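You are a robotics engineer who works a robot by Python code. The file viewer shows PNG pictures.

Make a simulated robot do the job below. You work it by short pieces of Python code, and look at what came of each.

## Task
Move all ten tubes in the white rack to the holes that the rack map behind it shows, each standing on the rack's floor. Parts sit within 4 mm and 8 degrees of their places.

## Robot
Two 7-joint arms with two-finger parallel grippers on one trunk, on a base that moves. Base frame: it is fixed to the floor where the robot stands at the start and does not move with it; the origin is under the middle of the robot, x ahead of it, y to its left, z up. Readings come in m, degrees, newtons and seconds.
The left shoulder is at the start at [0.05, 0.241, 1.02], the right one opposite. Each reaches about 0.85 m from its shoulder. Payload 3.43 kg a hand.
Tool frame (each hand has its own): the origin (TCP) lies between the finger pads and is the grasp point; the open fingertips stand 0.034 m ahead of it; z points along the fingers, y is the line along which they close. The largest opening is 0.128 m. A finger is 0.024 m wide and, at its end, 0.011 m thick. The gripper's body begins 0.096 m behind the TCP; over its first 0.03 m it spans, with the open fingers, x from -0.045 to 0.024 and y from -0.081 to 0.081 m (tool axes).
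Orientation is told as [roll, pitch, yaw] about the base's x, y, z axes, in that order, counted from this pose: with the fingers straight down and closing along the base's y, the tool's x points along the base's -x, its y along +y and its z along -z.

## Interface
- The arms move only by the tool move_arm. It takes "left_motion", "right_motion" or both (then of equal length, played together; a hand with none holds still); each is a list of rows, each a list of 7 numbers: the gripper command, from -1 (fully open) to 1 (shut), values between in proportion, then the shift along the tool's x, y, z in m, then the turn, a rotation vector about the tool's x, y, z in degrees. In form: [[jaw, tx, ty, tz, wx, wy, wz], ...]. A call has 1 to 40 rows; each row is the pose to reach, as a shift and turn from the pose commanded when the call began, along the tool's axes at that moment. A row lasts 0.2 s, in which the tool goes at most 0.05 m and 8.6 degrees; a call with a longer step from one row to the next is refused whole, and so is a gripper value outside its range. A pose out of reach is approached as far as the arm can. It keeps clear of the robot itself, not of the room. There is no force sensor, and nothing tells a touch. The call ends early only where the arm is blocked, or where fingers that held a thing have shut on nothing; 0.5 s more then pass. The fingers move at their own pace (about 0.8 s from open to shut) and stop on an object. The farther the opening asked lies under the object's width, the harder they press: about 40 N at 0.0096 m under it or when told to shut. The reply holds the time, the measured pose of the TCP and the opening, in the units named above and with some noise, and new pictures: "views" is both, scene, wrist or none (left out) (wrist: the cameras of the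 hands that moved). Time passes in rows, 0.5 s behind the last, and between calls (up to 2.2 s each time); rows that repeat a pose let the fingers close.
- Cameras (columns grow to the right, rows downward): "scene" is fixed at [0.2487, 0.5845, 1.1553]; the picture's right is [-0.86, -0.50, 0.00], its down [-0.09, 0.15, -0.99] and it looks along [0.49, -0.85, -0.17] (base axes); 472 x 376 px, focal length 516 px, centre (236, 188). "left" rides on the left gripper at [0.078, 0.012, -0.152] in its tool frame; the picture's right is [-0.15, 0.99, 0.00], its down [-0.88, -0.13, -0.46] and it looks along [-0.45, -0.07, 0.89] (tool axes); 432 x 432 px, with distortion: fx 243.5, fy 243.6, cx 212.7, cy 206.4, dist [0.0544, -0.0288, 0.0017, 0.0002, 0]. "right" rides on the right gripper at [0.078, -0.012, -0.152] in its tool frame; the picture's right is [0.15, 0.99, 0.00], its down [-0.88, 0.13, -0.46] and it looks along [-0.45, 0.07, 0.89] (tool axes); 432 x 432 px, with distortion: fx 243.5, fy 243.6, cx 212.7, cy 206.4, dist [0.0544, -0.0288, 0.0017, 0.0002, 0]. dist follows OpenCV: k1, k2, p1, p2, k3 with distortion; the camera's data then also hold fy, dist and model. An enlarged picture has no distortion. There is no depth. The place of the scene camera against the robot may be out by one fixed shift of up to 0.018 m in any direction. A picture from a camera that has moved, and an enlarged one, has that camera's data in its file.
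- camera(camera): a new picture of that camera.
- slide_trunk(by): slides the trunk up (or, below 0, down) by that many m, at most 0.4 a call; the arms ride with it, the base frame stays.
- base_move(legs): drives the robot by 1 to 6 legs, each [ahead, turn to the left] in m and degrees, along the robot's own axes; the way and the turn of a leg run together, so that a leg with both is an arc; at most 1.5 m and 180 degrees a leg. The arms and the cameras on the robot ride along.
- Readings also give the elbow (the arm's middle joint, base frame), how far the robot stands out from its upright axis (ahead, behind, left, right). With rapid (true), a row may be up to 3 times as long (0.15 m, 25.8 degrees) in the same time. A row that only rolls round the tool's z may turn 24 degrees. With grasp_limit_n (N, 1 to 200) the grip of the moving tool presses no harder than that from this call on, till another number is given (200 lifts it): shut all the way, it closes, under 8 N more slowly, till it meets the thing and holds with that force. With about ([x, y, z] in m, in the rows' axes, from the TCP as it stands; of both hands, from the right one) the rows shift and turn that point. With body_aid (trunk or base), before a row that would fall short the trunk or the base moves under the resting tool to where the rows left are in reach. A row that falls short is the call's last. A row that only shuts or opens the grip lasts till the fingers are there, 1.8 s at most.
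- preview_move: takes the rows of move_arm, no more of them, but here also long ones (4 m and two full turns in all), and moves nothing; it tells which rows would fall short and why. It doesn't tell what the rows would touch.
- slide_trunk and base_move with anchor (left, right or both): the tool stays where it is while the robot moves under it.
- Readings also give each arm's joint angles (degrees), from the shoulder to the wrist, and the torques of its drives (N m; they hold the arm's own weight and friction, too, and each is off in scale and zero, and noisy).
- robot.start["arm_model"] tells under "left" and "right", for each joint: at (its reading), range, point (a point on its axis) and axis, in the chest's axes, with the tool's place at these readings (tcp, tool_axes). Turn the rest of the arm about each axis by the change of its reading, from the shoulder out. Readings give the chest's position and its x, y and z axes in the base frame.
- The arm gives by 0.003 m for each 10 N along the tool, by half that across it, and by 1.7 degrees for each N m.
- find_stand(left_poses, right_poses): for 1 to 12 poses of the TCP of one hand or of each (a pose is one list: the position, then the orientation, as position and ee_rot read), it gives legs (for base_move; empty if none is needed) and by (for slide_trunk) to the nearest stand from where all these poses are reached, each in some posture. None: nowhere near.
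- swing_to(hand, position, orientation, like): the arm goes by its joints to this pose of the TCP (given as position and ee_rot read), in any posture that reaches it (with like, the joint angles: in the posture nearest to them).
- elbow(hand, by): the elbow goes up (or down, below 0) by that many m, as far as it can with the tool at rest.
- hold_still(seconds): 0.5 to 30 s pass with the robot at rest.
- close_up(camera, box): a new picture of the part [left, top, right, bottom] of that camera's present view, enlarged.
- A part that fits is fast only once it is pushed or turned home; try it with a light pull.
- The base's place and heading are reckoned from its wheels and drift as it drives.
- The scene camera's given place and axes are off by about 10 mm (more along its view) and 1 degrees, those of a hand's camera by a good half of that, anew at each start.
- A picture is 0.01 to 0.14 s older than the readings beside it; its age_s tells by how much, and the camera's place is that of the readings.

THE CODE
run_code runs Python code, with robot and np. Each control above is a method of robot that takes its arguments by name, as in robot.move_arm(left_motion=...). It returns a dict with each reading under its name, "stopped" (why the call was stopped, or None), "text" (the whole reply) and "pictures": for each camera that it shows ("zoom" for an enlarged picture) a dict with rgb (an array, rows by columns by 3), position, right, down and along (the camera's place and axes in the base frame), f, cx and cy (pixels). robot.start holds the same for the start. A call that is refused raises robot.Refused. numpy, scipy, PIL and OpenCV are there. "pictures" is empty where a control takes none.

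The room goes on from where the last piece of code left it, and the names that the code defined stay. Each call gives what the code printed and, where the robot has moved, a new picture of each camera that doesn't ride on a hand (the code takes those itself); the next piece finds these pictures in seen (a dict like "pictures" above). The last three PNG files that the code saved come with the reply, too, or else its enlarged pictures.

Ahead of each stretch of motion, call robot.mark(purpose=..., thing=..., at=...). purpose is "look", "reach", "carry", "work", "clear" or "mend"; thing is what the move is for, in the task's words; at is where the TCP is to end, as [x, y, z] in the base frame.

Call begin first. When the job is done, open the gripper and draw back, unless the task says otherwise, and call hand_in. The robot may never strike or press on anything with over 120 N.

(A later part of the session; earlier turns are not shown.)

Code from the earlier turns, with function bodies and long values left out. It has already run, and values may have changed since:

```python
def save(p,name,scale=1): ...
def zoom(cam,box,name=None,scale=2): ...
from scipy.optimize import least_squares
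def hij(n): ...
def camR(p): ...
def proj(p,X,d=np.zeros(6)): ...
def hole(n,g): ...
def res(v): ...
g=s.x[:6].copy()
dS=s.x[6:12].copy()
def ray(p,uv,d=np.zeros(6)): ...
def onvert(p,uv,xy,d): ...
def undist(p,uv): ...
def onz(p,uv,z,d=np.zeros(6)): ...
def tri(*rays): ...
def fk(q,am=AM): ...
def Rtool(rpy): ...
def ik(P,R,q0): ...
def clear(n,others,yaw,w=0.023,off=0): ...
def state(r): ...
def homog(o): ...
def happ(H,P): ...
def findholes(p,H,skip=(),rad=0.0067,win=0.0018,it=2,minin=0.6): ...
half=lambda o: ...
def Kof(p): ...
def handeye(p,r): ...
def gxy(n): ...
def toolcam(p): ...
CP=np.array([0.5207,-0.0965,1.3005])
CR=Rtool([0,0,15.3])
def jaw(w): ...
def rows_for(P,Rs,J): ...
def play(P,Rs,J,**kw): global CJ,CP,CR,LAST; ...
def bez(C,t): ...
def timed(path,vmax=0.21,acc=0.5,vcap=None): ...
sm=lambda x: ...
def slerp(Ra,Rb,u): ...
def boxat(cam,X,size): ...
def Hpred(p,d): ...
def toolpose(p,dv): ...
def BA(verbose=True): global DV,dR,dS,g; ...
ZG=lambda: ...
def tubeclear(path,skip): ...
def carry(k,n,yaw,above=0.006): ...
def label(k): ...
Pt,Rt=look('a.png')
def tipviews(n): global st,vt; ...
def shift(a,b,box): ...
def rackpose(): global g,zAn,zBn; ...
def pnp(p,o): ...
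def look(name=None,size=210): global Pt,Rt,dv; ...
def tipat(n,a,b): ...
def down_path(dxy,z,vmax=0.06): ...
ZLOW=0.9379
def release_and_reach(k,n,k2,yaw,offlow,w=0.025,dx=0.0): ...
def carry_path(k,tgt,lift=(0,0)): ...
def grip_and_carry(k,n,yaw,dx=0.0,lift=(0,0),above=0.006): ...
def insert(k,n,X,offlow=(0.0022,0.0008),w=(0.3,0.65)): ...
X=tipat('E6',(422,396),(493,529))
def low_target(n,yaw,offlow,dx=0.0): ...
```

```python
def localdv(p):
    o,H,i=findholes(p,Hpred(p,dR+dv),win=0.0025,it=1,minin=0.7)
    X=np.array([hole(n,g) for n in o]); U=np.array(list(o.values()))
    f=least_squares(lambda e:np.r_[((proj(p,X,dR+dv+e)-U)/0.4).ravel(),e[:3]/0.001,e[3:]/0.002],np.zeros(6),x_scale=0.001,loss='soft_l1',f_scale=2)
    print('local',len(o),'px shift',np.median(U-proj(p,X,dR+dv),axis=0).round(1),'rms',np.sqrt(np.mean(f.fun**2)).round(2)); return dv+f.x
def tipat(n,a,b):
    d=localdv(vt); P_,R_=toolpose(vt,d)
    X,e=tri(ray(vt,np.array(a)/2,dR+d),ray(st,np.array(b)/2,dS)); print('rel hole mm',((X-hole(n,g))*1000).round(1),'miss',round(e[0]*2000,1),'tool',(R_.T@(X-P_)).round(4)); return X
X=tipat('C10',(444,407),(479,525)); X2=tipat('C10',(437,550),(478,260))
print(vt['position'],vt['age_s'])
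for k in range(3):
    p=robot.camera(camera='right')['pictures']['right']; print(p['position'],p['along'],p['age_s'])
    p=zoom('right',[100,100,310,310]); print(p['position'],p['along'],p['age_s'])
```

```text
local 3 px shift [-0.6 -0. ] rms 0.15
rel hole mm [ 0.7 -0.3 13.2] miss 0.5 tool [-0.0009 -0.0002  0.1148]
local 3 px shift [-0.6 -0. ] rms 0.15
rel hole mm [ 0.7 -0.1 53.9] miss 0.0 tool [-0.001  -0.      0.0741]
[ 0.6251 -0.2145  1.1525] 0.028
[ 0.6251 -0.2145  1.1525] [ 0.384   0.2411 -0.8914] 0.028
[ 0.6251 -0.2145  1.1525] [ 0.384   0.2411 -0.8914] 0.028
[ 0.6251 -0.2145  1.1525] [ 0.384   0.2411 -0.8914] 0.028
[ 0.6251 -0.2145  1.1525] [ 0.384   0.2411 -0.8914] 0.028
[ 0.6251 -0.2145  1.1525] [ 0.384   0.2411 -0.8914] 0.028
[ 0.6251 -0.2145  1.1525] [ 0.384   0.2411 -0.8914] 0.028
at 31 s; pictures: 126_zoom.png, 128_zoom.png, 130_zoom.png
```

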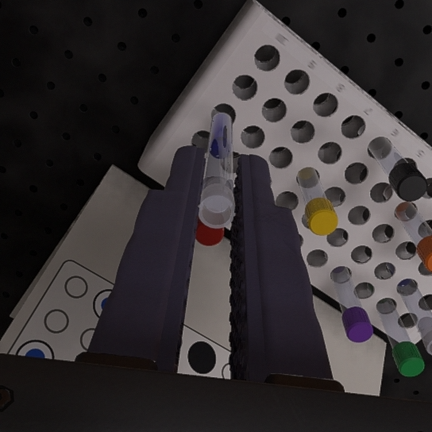

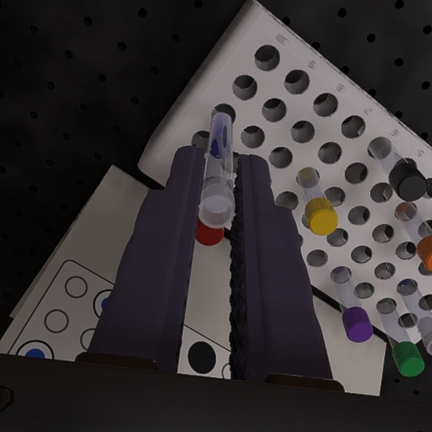

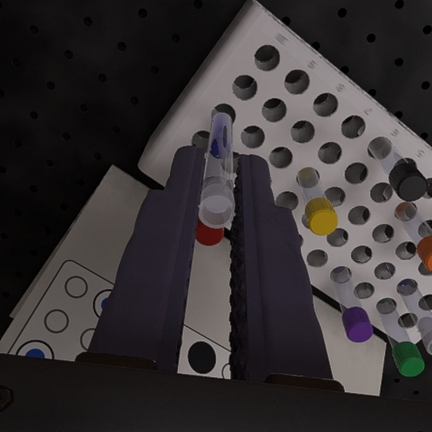

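```python
def tipviews(n):
    global vt,st
    vt=zoom('right',boxat('right',hole(n,g)+[0,0,0.02],72),'b.png')
    st=zoom('scene',boxat('scene',hole(n,g)+[0,0,0.035],79),'c.png')
    print('hole px hand',(proj(vt,hole(n,g),dR+dv)*2).round(),'scene',(proj(st,hole(n,g),dS)*2).round())
def insert(k,n,X,offlow=(0.0016,0.0008),w=(0.2,0.55)):
    e=(hole(n,g)-X)[:2]; drift=np.array(offlow)-(Pt-CP)[:2]
    d0=e-w[0]*drift; d1=e-w[1]*drift; print('corrections mm',(d0*1000).round(1),(d1*1000).round(1))
    assert np.linalg.norm(e)<0.006
    a=CP[:2]+d0; z=ZLOW+0.0002+np.clip((Pt[2]-X[2])-0.1158,-0.0008,0.002)
    P,sk,L=timed([bez([CP,np.r_[a,CP[2]-0.002],np.r_[a,CP[2]-0.007]],t) for t in np.linspace(0,1,20)]+[np.r_[CP[:2]+d1,z]],vmax=0.06,acc=0.15)
    robot.mark(purpose='carry',thing=label(k)+' to hole '+n,at=[float(x) for x in P[-1]])
    play(P,[CR]*len(P),[1.0]*len(P))
    look(); tipviews(n); print('hole in tool frame mm',(Rt.T@(hole(n,g)-Pt)*1000).round(1))
insert('c4','C10',X,offlow=(0.002,0.0007))
```

```text
corrections mm [-0.8  0.3] [-0.9  0.4]
t 33.3 stopped None pos [ 0.6896 -0.1742  0.9377] err mm [-0.7 -1.1  0.4] rot [ 0.   0.1 23.7] w 0.0123
rack shift mm [-0.59 -0.79] deg -0.74 35 med 0.19
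(26, 6.66, 0.14) vis [ 0.6915 -0.1732  0.9378] off mm [ 1.1 -0.1  0.5] rpy [ 0.1   0.03 23.85] dv [-0.0008  0.0004 -0.0007 -0.0014  0.0019 -0.0009]
hole px hand [[449. 332.]] scene [[480. 611.]]
hole in tool frame mm [-1.6  0.3 65.3]
at 33 s; pictures: scene, b.png, c.png
```

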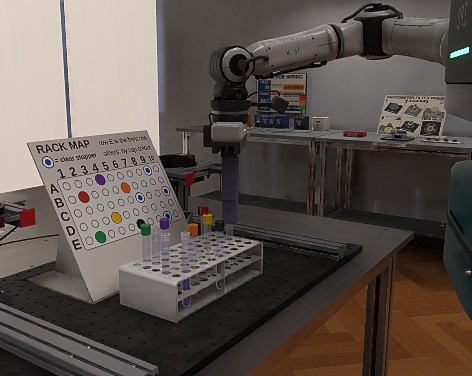

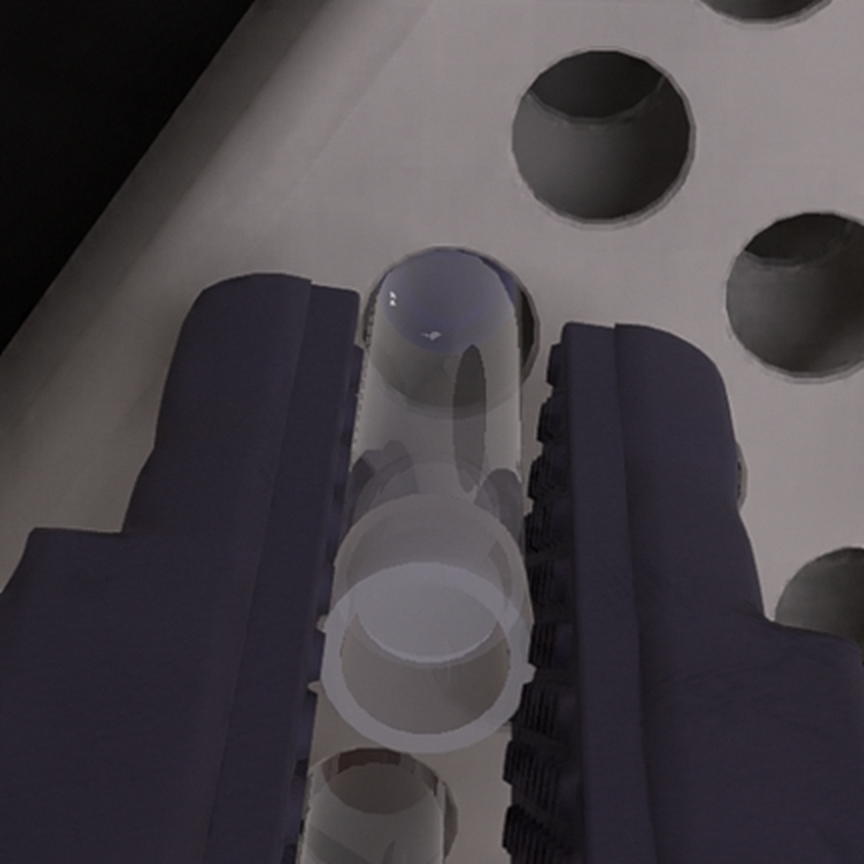

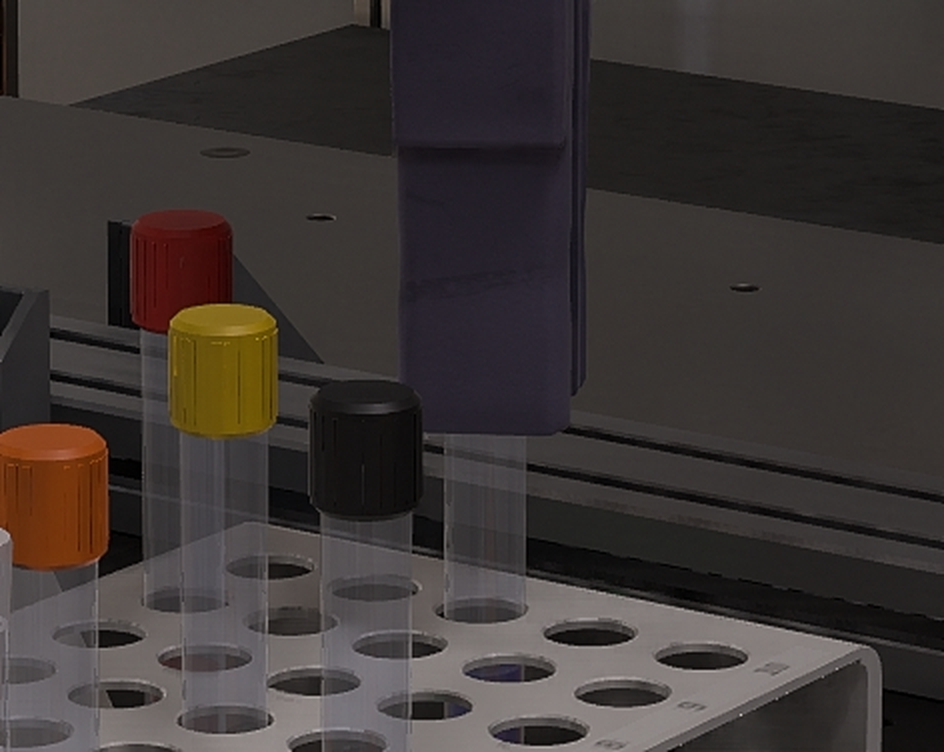

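```python
SL=np.array([0.0004,-0.0003,0])/-0.062
release_and_reach('c4','C10','orange',24,np.array([0.0014,0.0012,0]))
```

```text
finger clearance there mm 15.0
t 34.1 stopped None pos [ 0.6893 -0.1739  0.9377] err mm [-1.  -0.8  0.4] rot [ 0.   0.1 23.7] w 0.0251
t 36.9 stopped None pos [ 0.6815 -0.0463  0.939 ] err mm [-1.  -0.2  1.1] rot [ 0.   0.1 23.7] w 0.0251
rack shift mm [-0.65 -0.91] deg -0.81 33 med 0.25
(23, 6.65, 0.16) vis [ 0.6834 -0.0449  0.9392] off mm [0.9 1.2 1.3] rpy [-0.11  0.08 23.74] dv [ 0.0011  0.0004 -0.0002 -0.001  -0.0002 -0.0003]
hole px hand [[425. 336.]] scene [[484. 632.]]
hole in tool frame mm [-0.5  0.1 66.7]
at 37 s; pictures: scene, a.png, b.png, c.png
```

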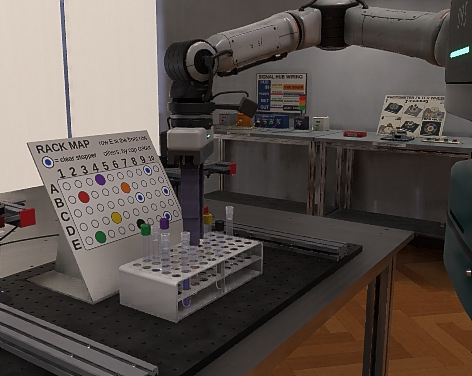

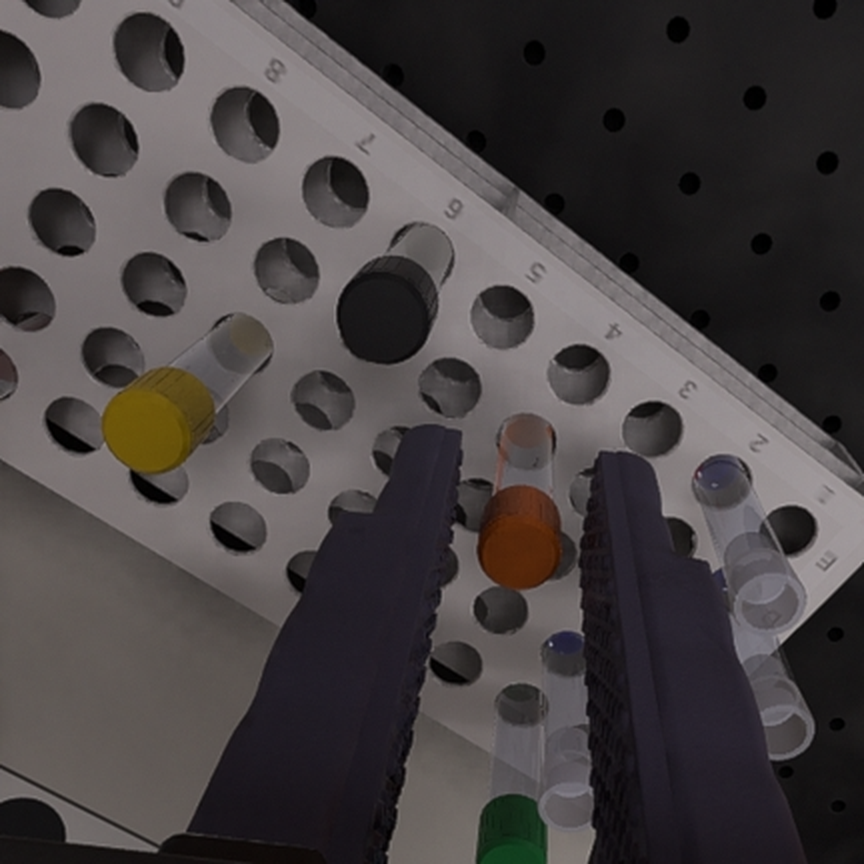

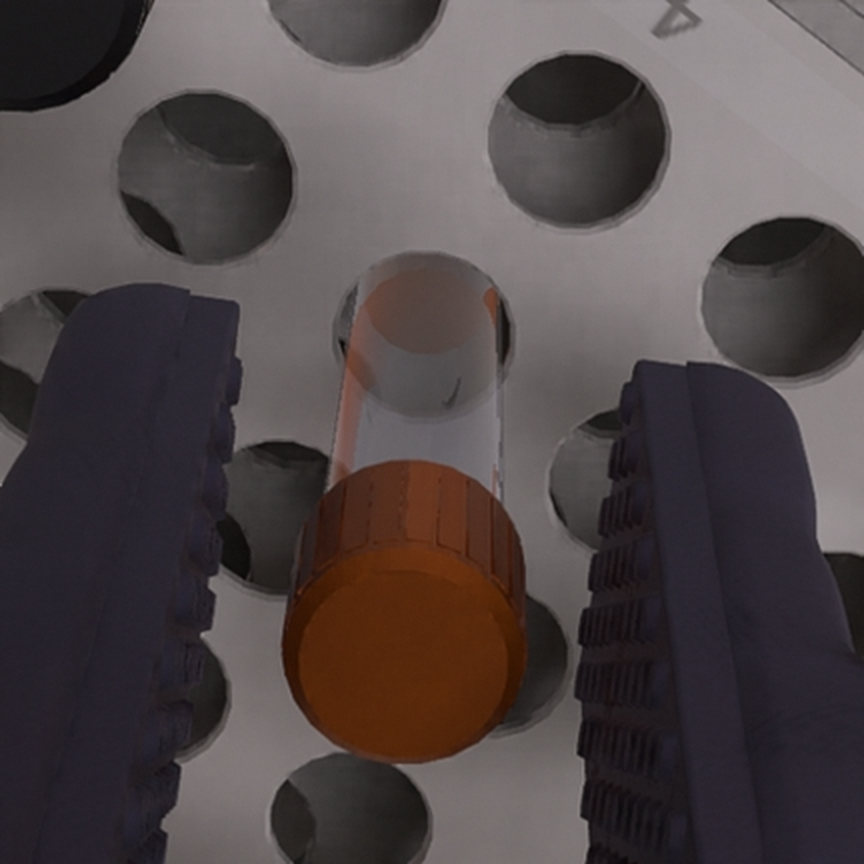

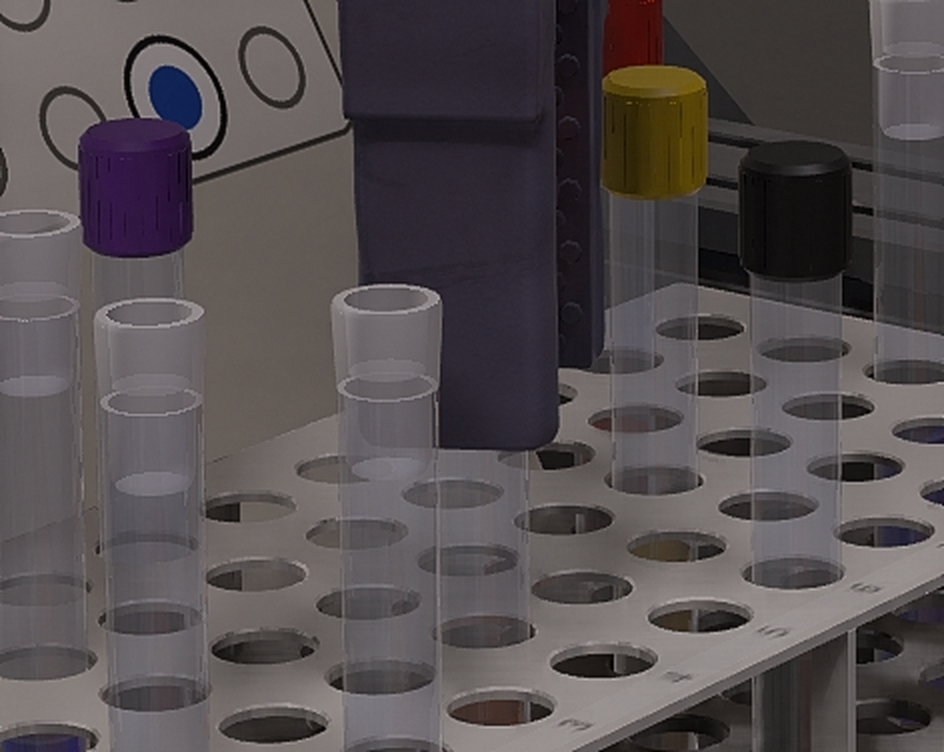

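```python
OFF=np.array([0.0012,0.0000,0.0015])
grip_and_carry('orange','B6',24,dx=-0.0005)
```

```text
finger clearance at target mm 7.5
arc 0.024 0.05 clearance 0.0144
t 38.1 stopped None pos [ 0.6813 -0.0466  0.9387] err mm [-1.2 -0.5  0.8] rot [ 0.   0.1 23.7] w 0.0136
t 40.5 stopped None pos [ 0.7159 -0.0926  0.9991] err mm [-2.1 -1.6  0.1] rot [ 0.   0.1 23.7] w 0.0136
rack shift mm [-1.1  -0.69] deg -0.68 37 med 0.15
(38, 6.65, 0.12) vis [ 0.7177 -0.0912  0.9992] off mm [-0.2 -0.2  0.2] rpy [ 0.01  0.12 23.79] dv [-0.0001  0.0006  0.0012 -0.0001  0.0001  0.0015]
hole px hand [[443. 368.]] scene [[478. 626.]]
expected tip px [[444. 387.]] [[487. 553.]]
at 41 s; pictures: scene, a.png, b.png, c.png
```

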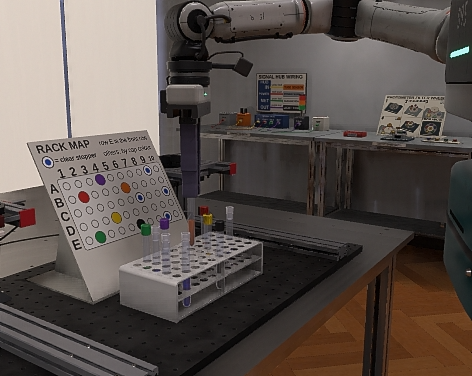

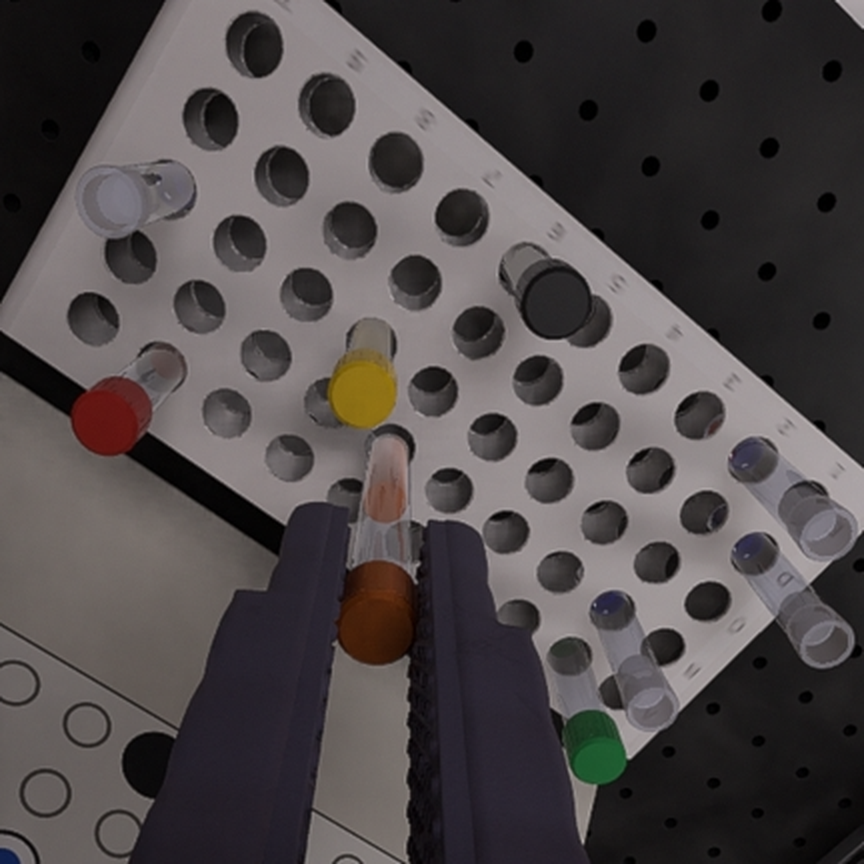

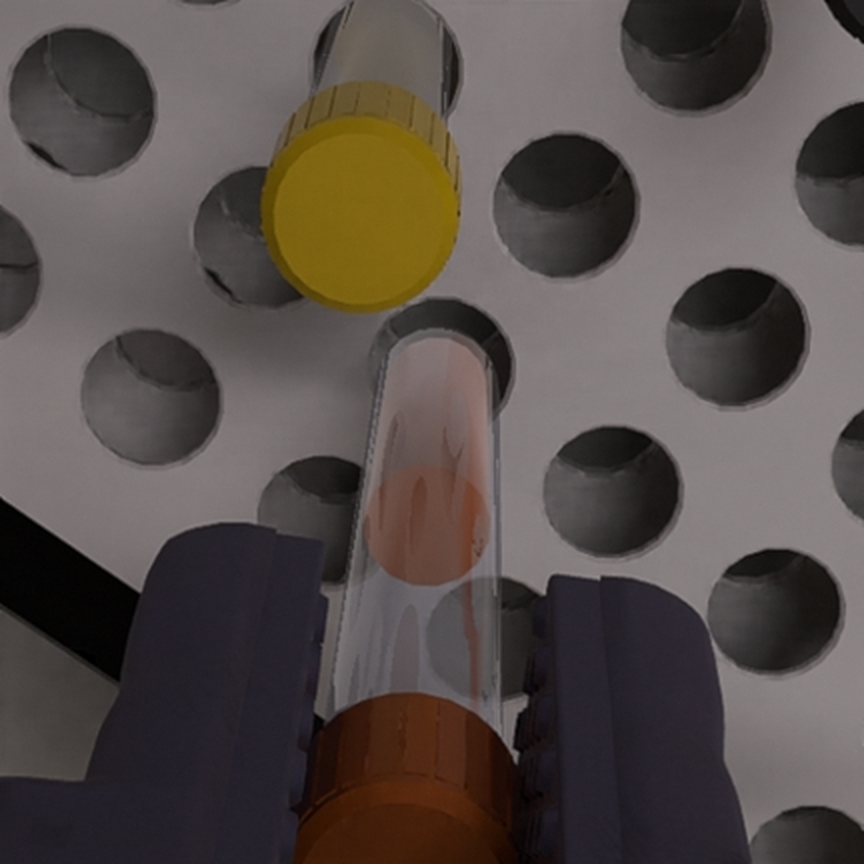

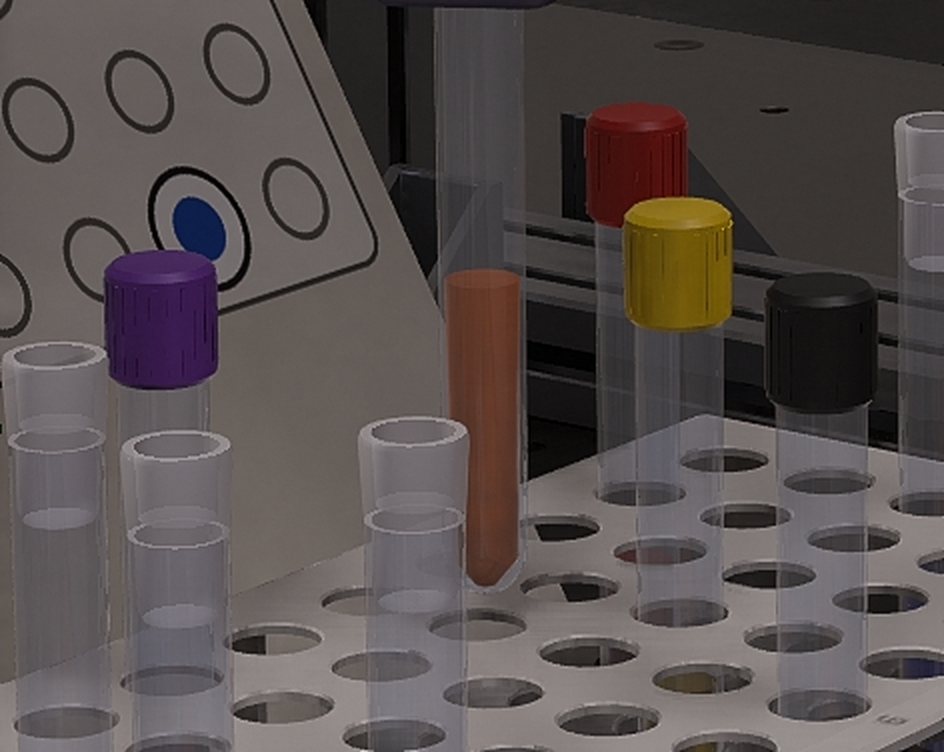

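```python
X=tipat('B6',(435,390),(484,552)); X2=tipat('B6',(427,525),(482,280))
insert('orange','B6',X,offlow=(0.0007,0.0002))
```

```text
local 4 px shift [-1.  -0.3] rms 0.19
rel hole mm [-0.5 -0.8 10.7] miss 0.1 tool [-0.001   0.0001  0.1161]
local 4 px shift [-1.  -0.3] rms 0.19
rel hole mm [-0.7 -0.9 50.1] miss 0.1 tool [-0.0008  0.0001  0.0768]
corrections mm [0.3 0.8] [0.  0.6]
t 42.6 stopped None pos [ 0.717  -0.0897  0.939 ] err mm [-1.   0.7  0.7] rot [ 0.   0.1 23.7] w 0.0136
rack shift mm [-1.08  0.12] deg -0.64 38 med 0.21
(33, 6.69, 0.2) vis [ 0.7184 -0.0887  0.9398] off mm [0.4 1.7 1.5] rpy [-0.08  0.1  23.76] dv [ 0.0006  0.0014  0.0006  0.0003  0.0004 -0.0012]
hole px hand [[431. 320.]] scene [[475. 628.]]
hole in tool frame mm [-0.4 -0.4 67.3]
at 43 s; pictures: scene, b.png, c.png
```

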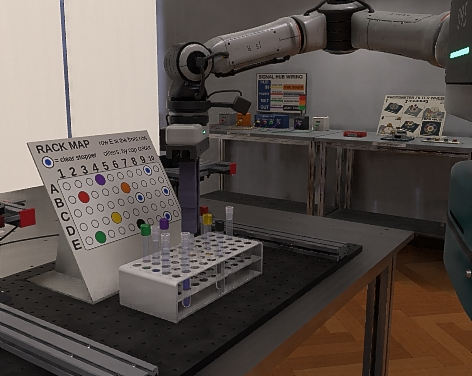

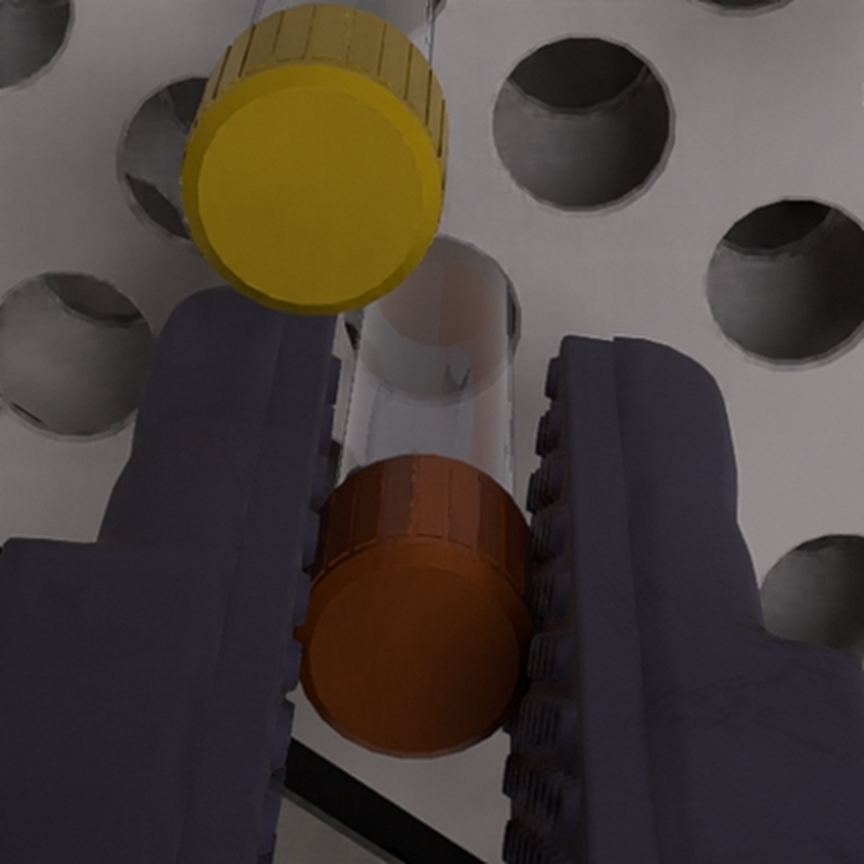

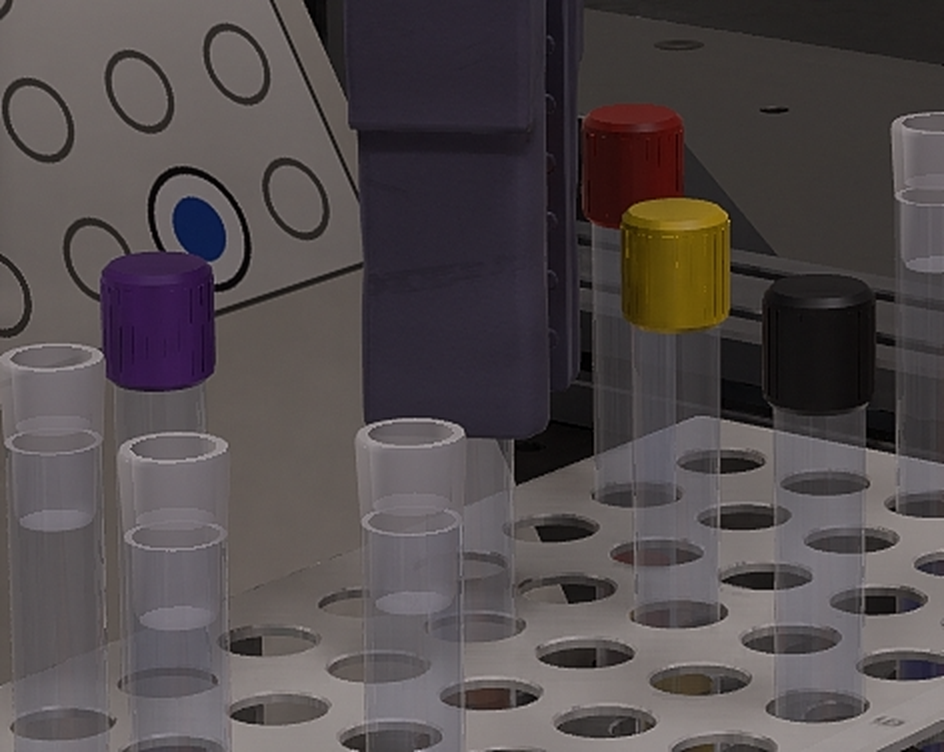

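```python
release_and_reach('orange','B6','yellow',24,np.array([0.0008,0.0003,0]))
```

```text
finger clearance there mm 8.0
t 43.3 stopped None pos [ 0.717  -0.0897  0.9391] err mm [-1.   0.7  0.8] rot [ 0.   0.1 23.7] w 0.0249
t 45.3 stopped None pos [ 0.696  -0.109   0.9374] err mm [-0.9 -0.2 -0.5] rot [ 0.   0.1 23.7] w 0.0249
rack shift mm [-1.06  0.14] deg -0.62 34 med 0.21
(28, 6.67, 0.15) vis [ 0.698  -0.1075  0.9383] off mm [1.1 1.3 0.4] rpy [-0.15  0.12 23.81] dv [ 0.0014 -0.0003  0.0002  0.      0.0016 -0.0005]
hole px hand [[420. 351.]] scene [[474. 627.]]
hole in tool frame mm [ 0.5 -0.5 65.8]
at 45 s; pictures: scene, a.png, b.png, c.png
```

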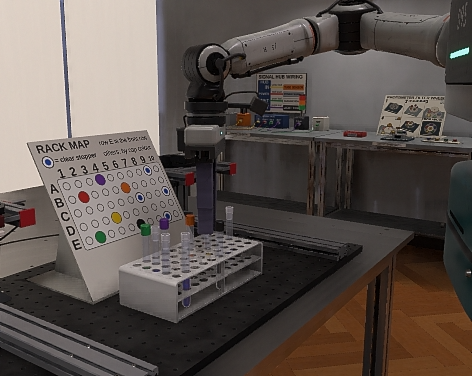

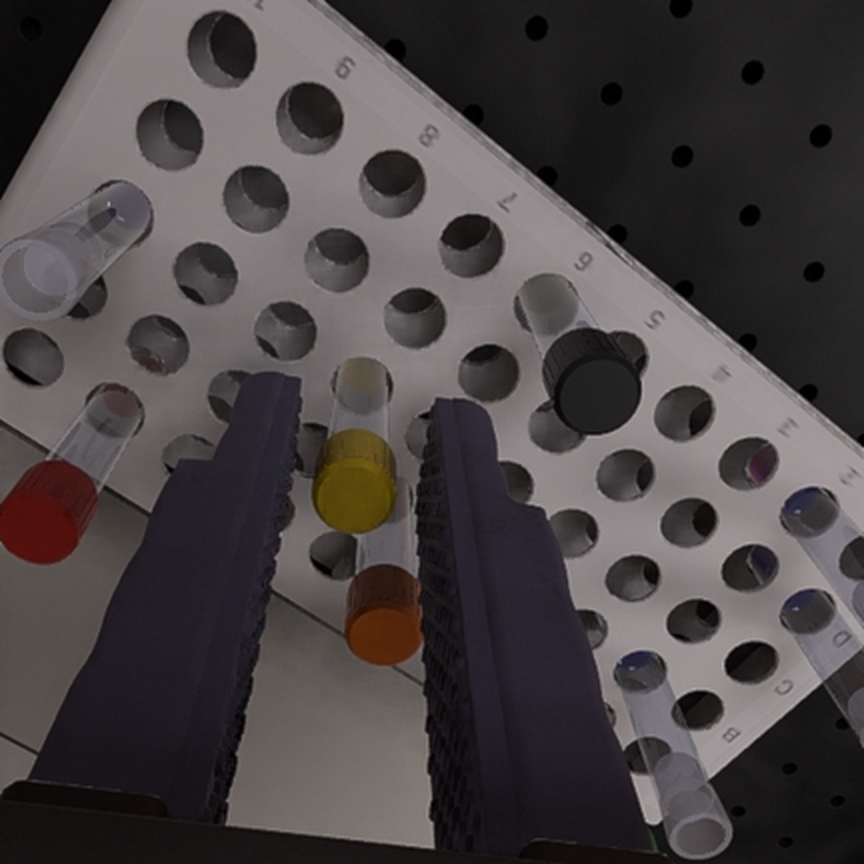

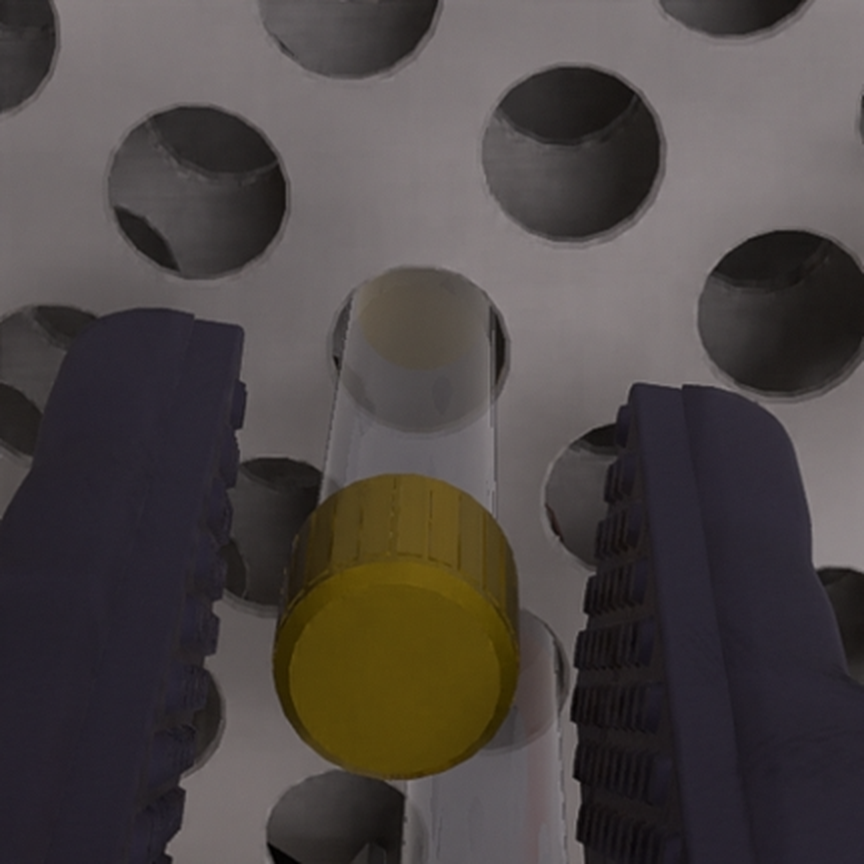

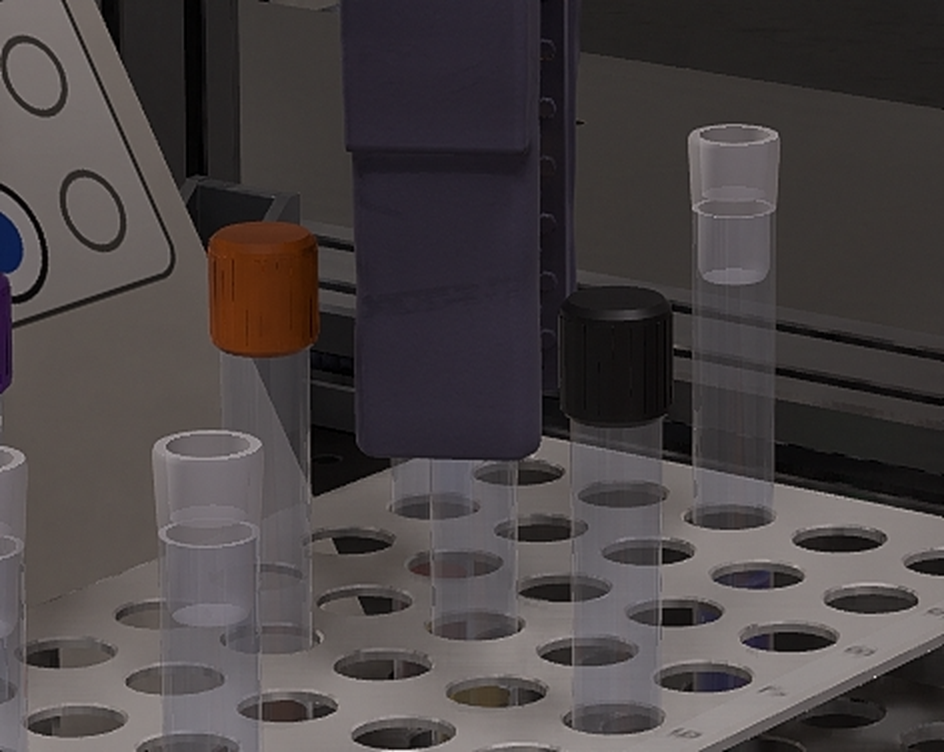

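```python
OFF=np.array([0.0007,0.0004,0.0012]); SL=np.array([0.0006,0.0,0])/-0.062
grip_and_carry('yellow','D4',24,dx=0.0004)
```

```text
finger clearance at target mm 15.0
arc 0.06 0.03 clearance 0.0127
t 46.7 stopped None pos [ 0.6962 -0.1091  0.9373] err mm [-0.7 -0.3 -0.6] rot [ 0.   0.1 23.7] w 0.0133
t 49.6 stopped None pos [ 0.6832 -0.0431  0.9984] err mm [-0.   1.7 -0.9] rot [ 0.   0.1 23.7] w 0.0133
rack shift mm [-0.71  0.14] deg -0.51 37 med 0.21
(31, 6.66, 0.11) vis [ 0.6848 -0.0419  0.9996] off mm [1.6 2.9 0.3] rpy [-0.03  0.11 23.85] dv [ 0.0008  0.0008  0.0002 -0.0003  0.0015 -0.0004]
hole px hand [[429. 365.]] scene [[481. 635.]]
expected tip px [[445. 413.]] [[468. 558.]]
at 50 s; pictures: scene, a.png, b.png, c.png
```

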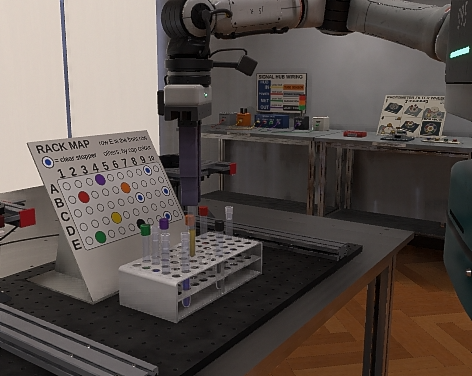

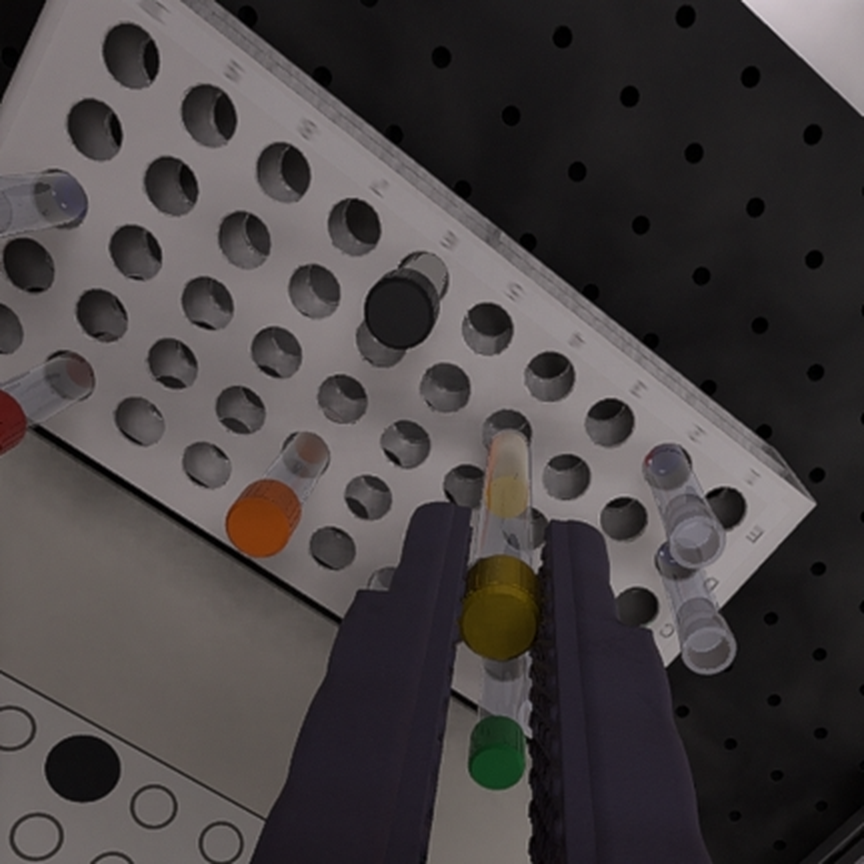

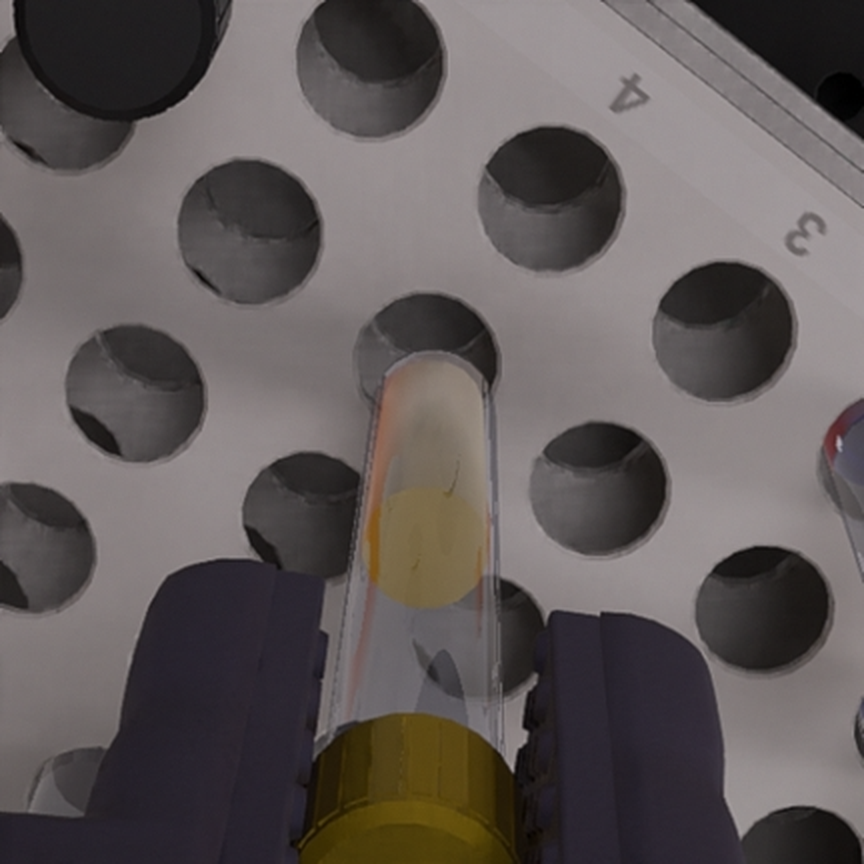

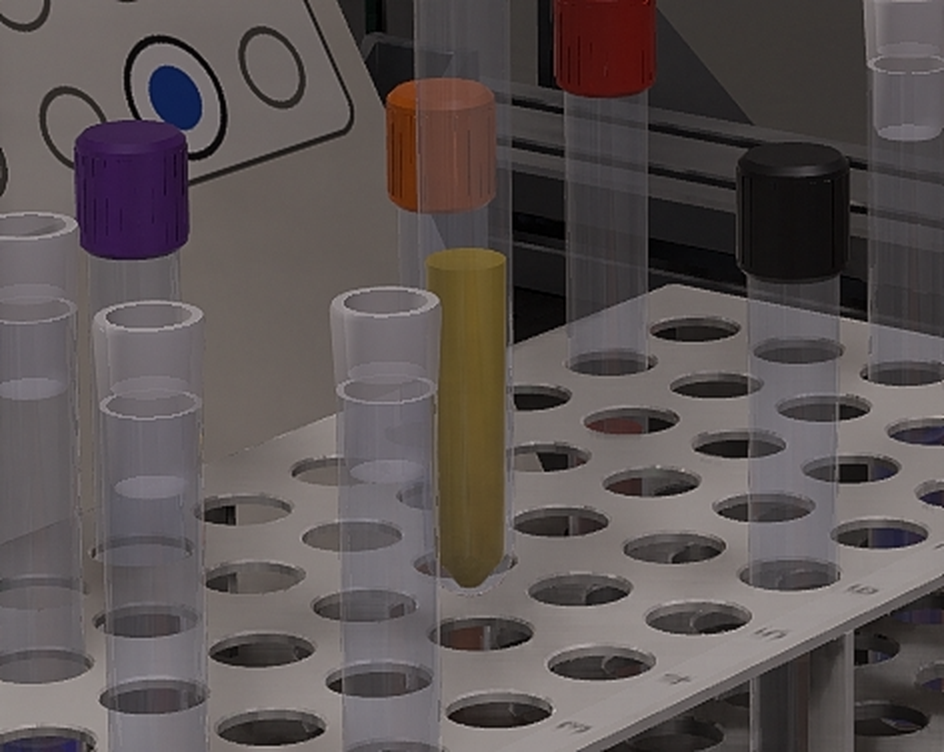

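```python
X=tipat('D4',(434,412),(467,553)); X2=tipat('D4',(427,547),(466,259))
insert('yellow','D4',X,offlow=(0.0011,0.0012),w=(0.2,0.7))
```

```text
local 6 px shift [-0.8 -0.7] rms 0.22
rel hole mm [ 0.9  1.6 11.5] miss 0.2 tool [ 0.0002 -0.0002  0.116 ]
local 6 px shift [-0.8 -0.7] rms 0.22
rel hole mm [ 0.6  1.6 51.4] miss 0.1 tool [ 0.0006 -0.0001  0.0762]
corrections mm [-0.8 -1.3] [-0.6 -0.4]
t 51.5 stopped None pos [ 0.6814 -0.0454  0.9394] err mm [-1.2 -0.2  1.5] rot [-0.1  0.1 23.7] w 0.0133
rack shift mm [-1.13  0.19] deg -0.44 34 med 0.2
(22, 6.63, 0.22) vis [ 0.6835 -0.0432  0.9393] off mm [0.8 2.  1.4] rpy [-0.25  0.05 23.76] dv [ 0.0012  0.0008  0.0003 -0.0019 -0.0019  0.0002]
hole px hand [[436. 323.]] scene [[484. 635.]]
hole in tool frame mm [ 0.6 -0.1 66.8]
at 52 s; pictures: scene, b.png, c.png
```

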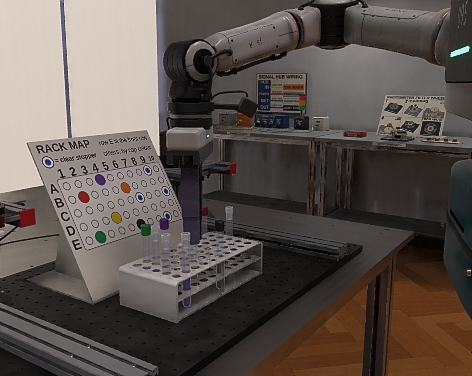

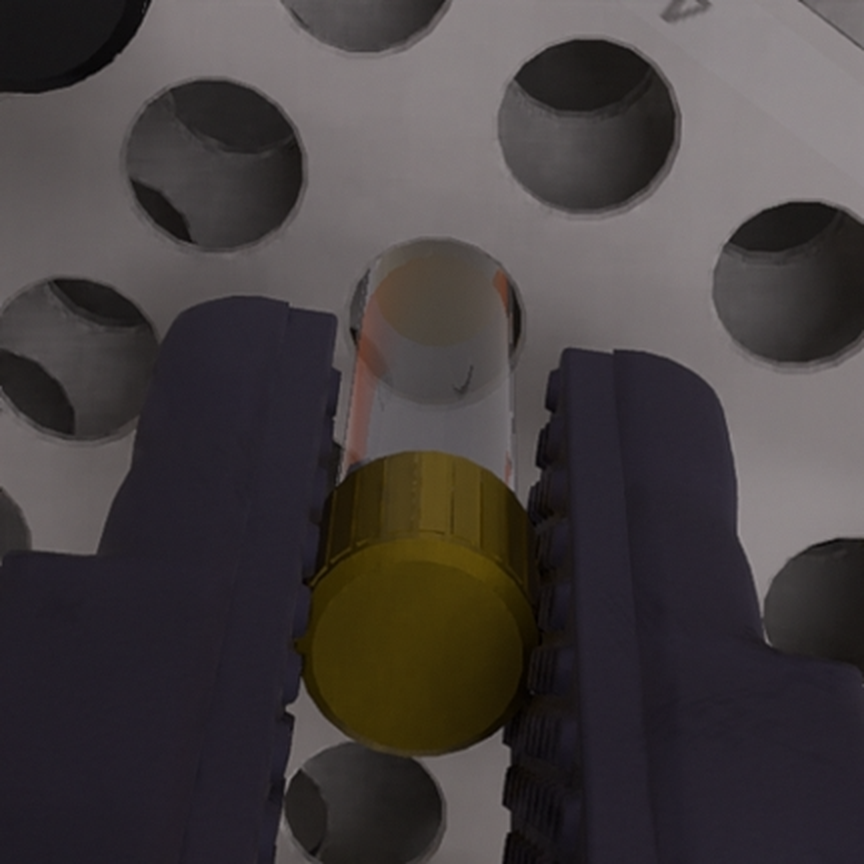

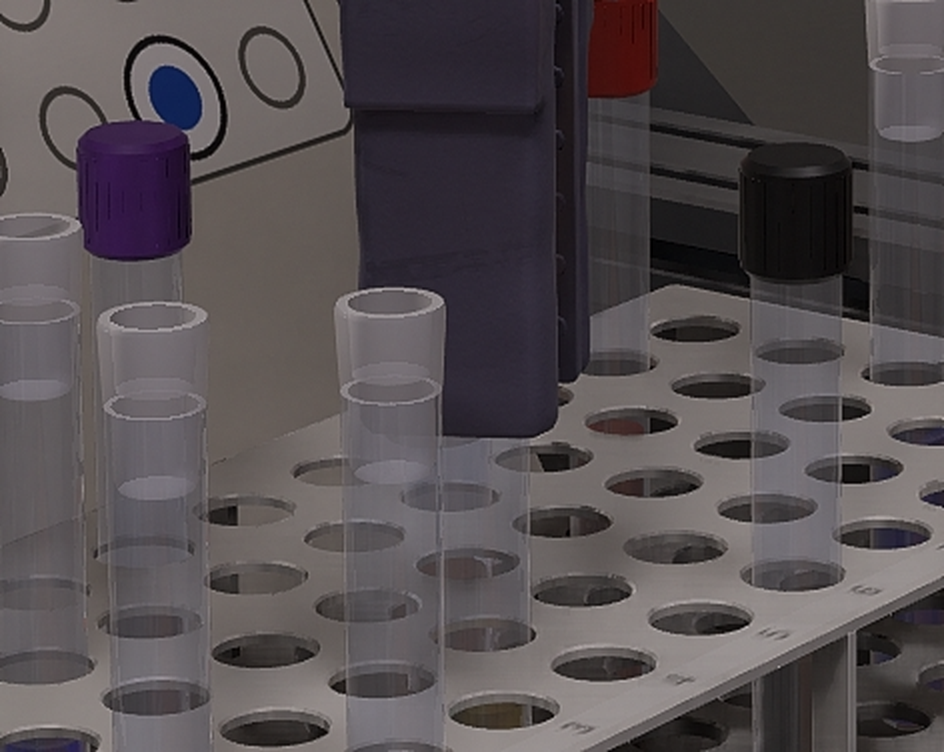

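```python
SL=np.array([0.0002,0.0,0])/-0.062
release_and_reach('yellow','D4','c3',24,np.array([0.0010,0.0016,0]))
print(LAST['right_joint angles'],LAST['right_elbow'],LAST['left_position'])
```

```text
finger clearance there mm 8.0
t 52.3 stopped None pos [ 0.6814 -0.0454  0.9393] err mm [-1.2 -0.2  1.4] rot [-0.1  0.1 23.7] w 0.0246
t 54.5 stopped None pos [ 0.666  -0.0004  0.9378] err mm [ 0.1  1.7 -0.1] rot [ 0.   0.2 23.7] w 0.0246
rack shift mm [-1.1  0.2] deg -0.41 33 med 0.26
(22, 6.6, 0.21) vis [0.667  0.0008 0.9379] off mm [ 1.1  2.9 -0. ] rpy [-0.14  0.05 23.79] dv [ 0.0006  0.0001  0.0007 -0.0019 -0.0008  0.0007]
hole px hand [[439. 340.]] scene [[481. 654.]]
hole in tool frame mm [ 0.6 -0.8 65.4]
[105.3, 32.5, -113.6, 96.8, -78.5, 73.9, -128.5] [0.5724, -0.273, 1.2539] [0.546, 0.2492, 1.3219]
at 55 s; pictures: scene, a.png, b.png, c.png
```

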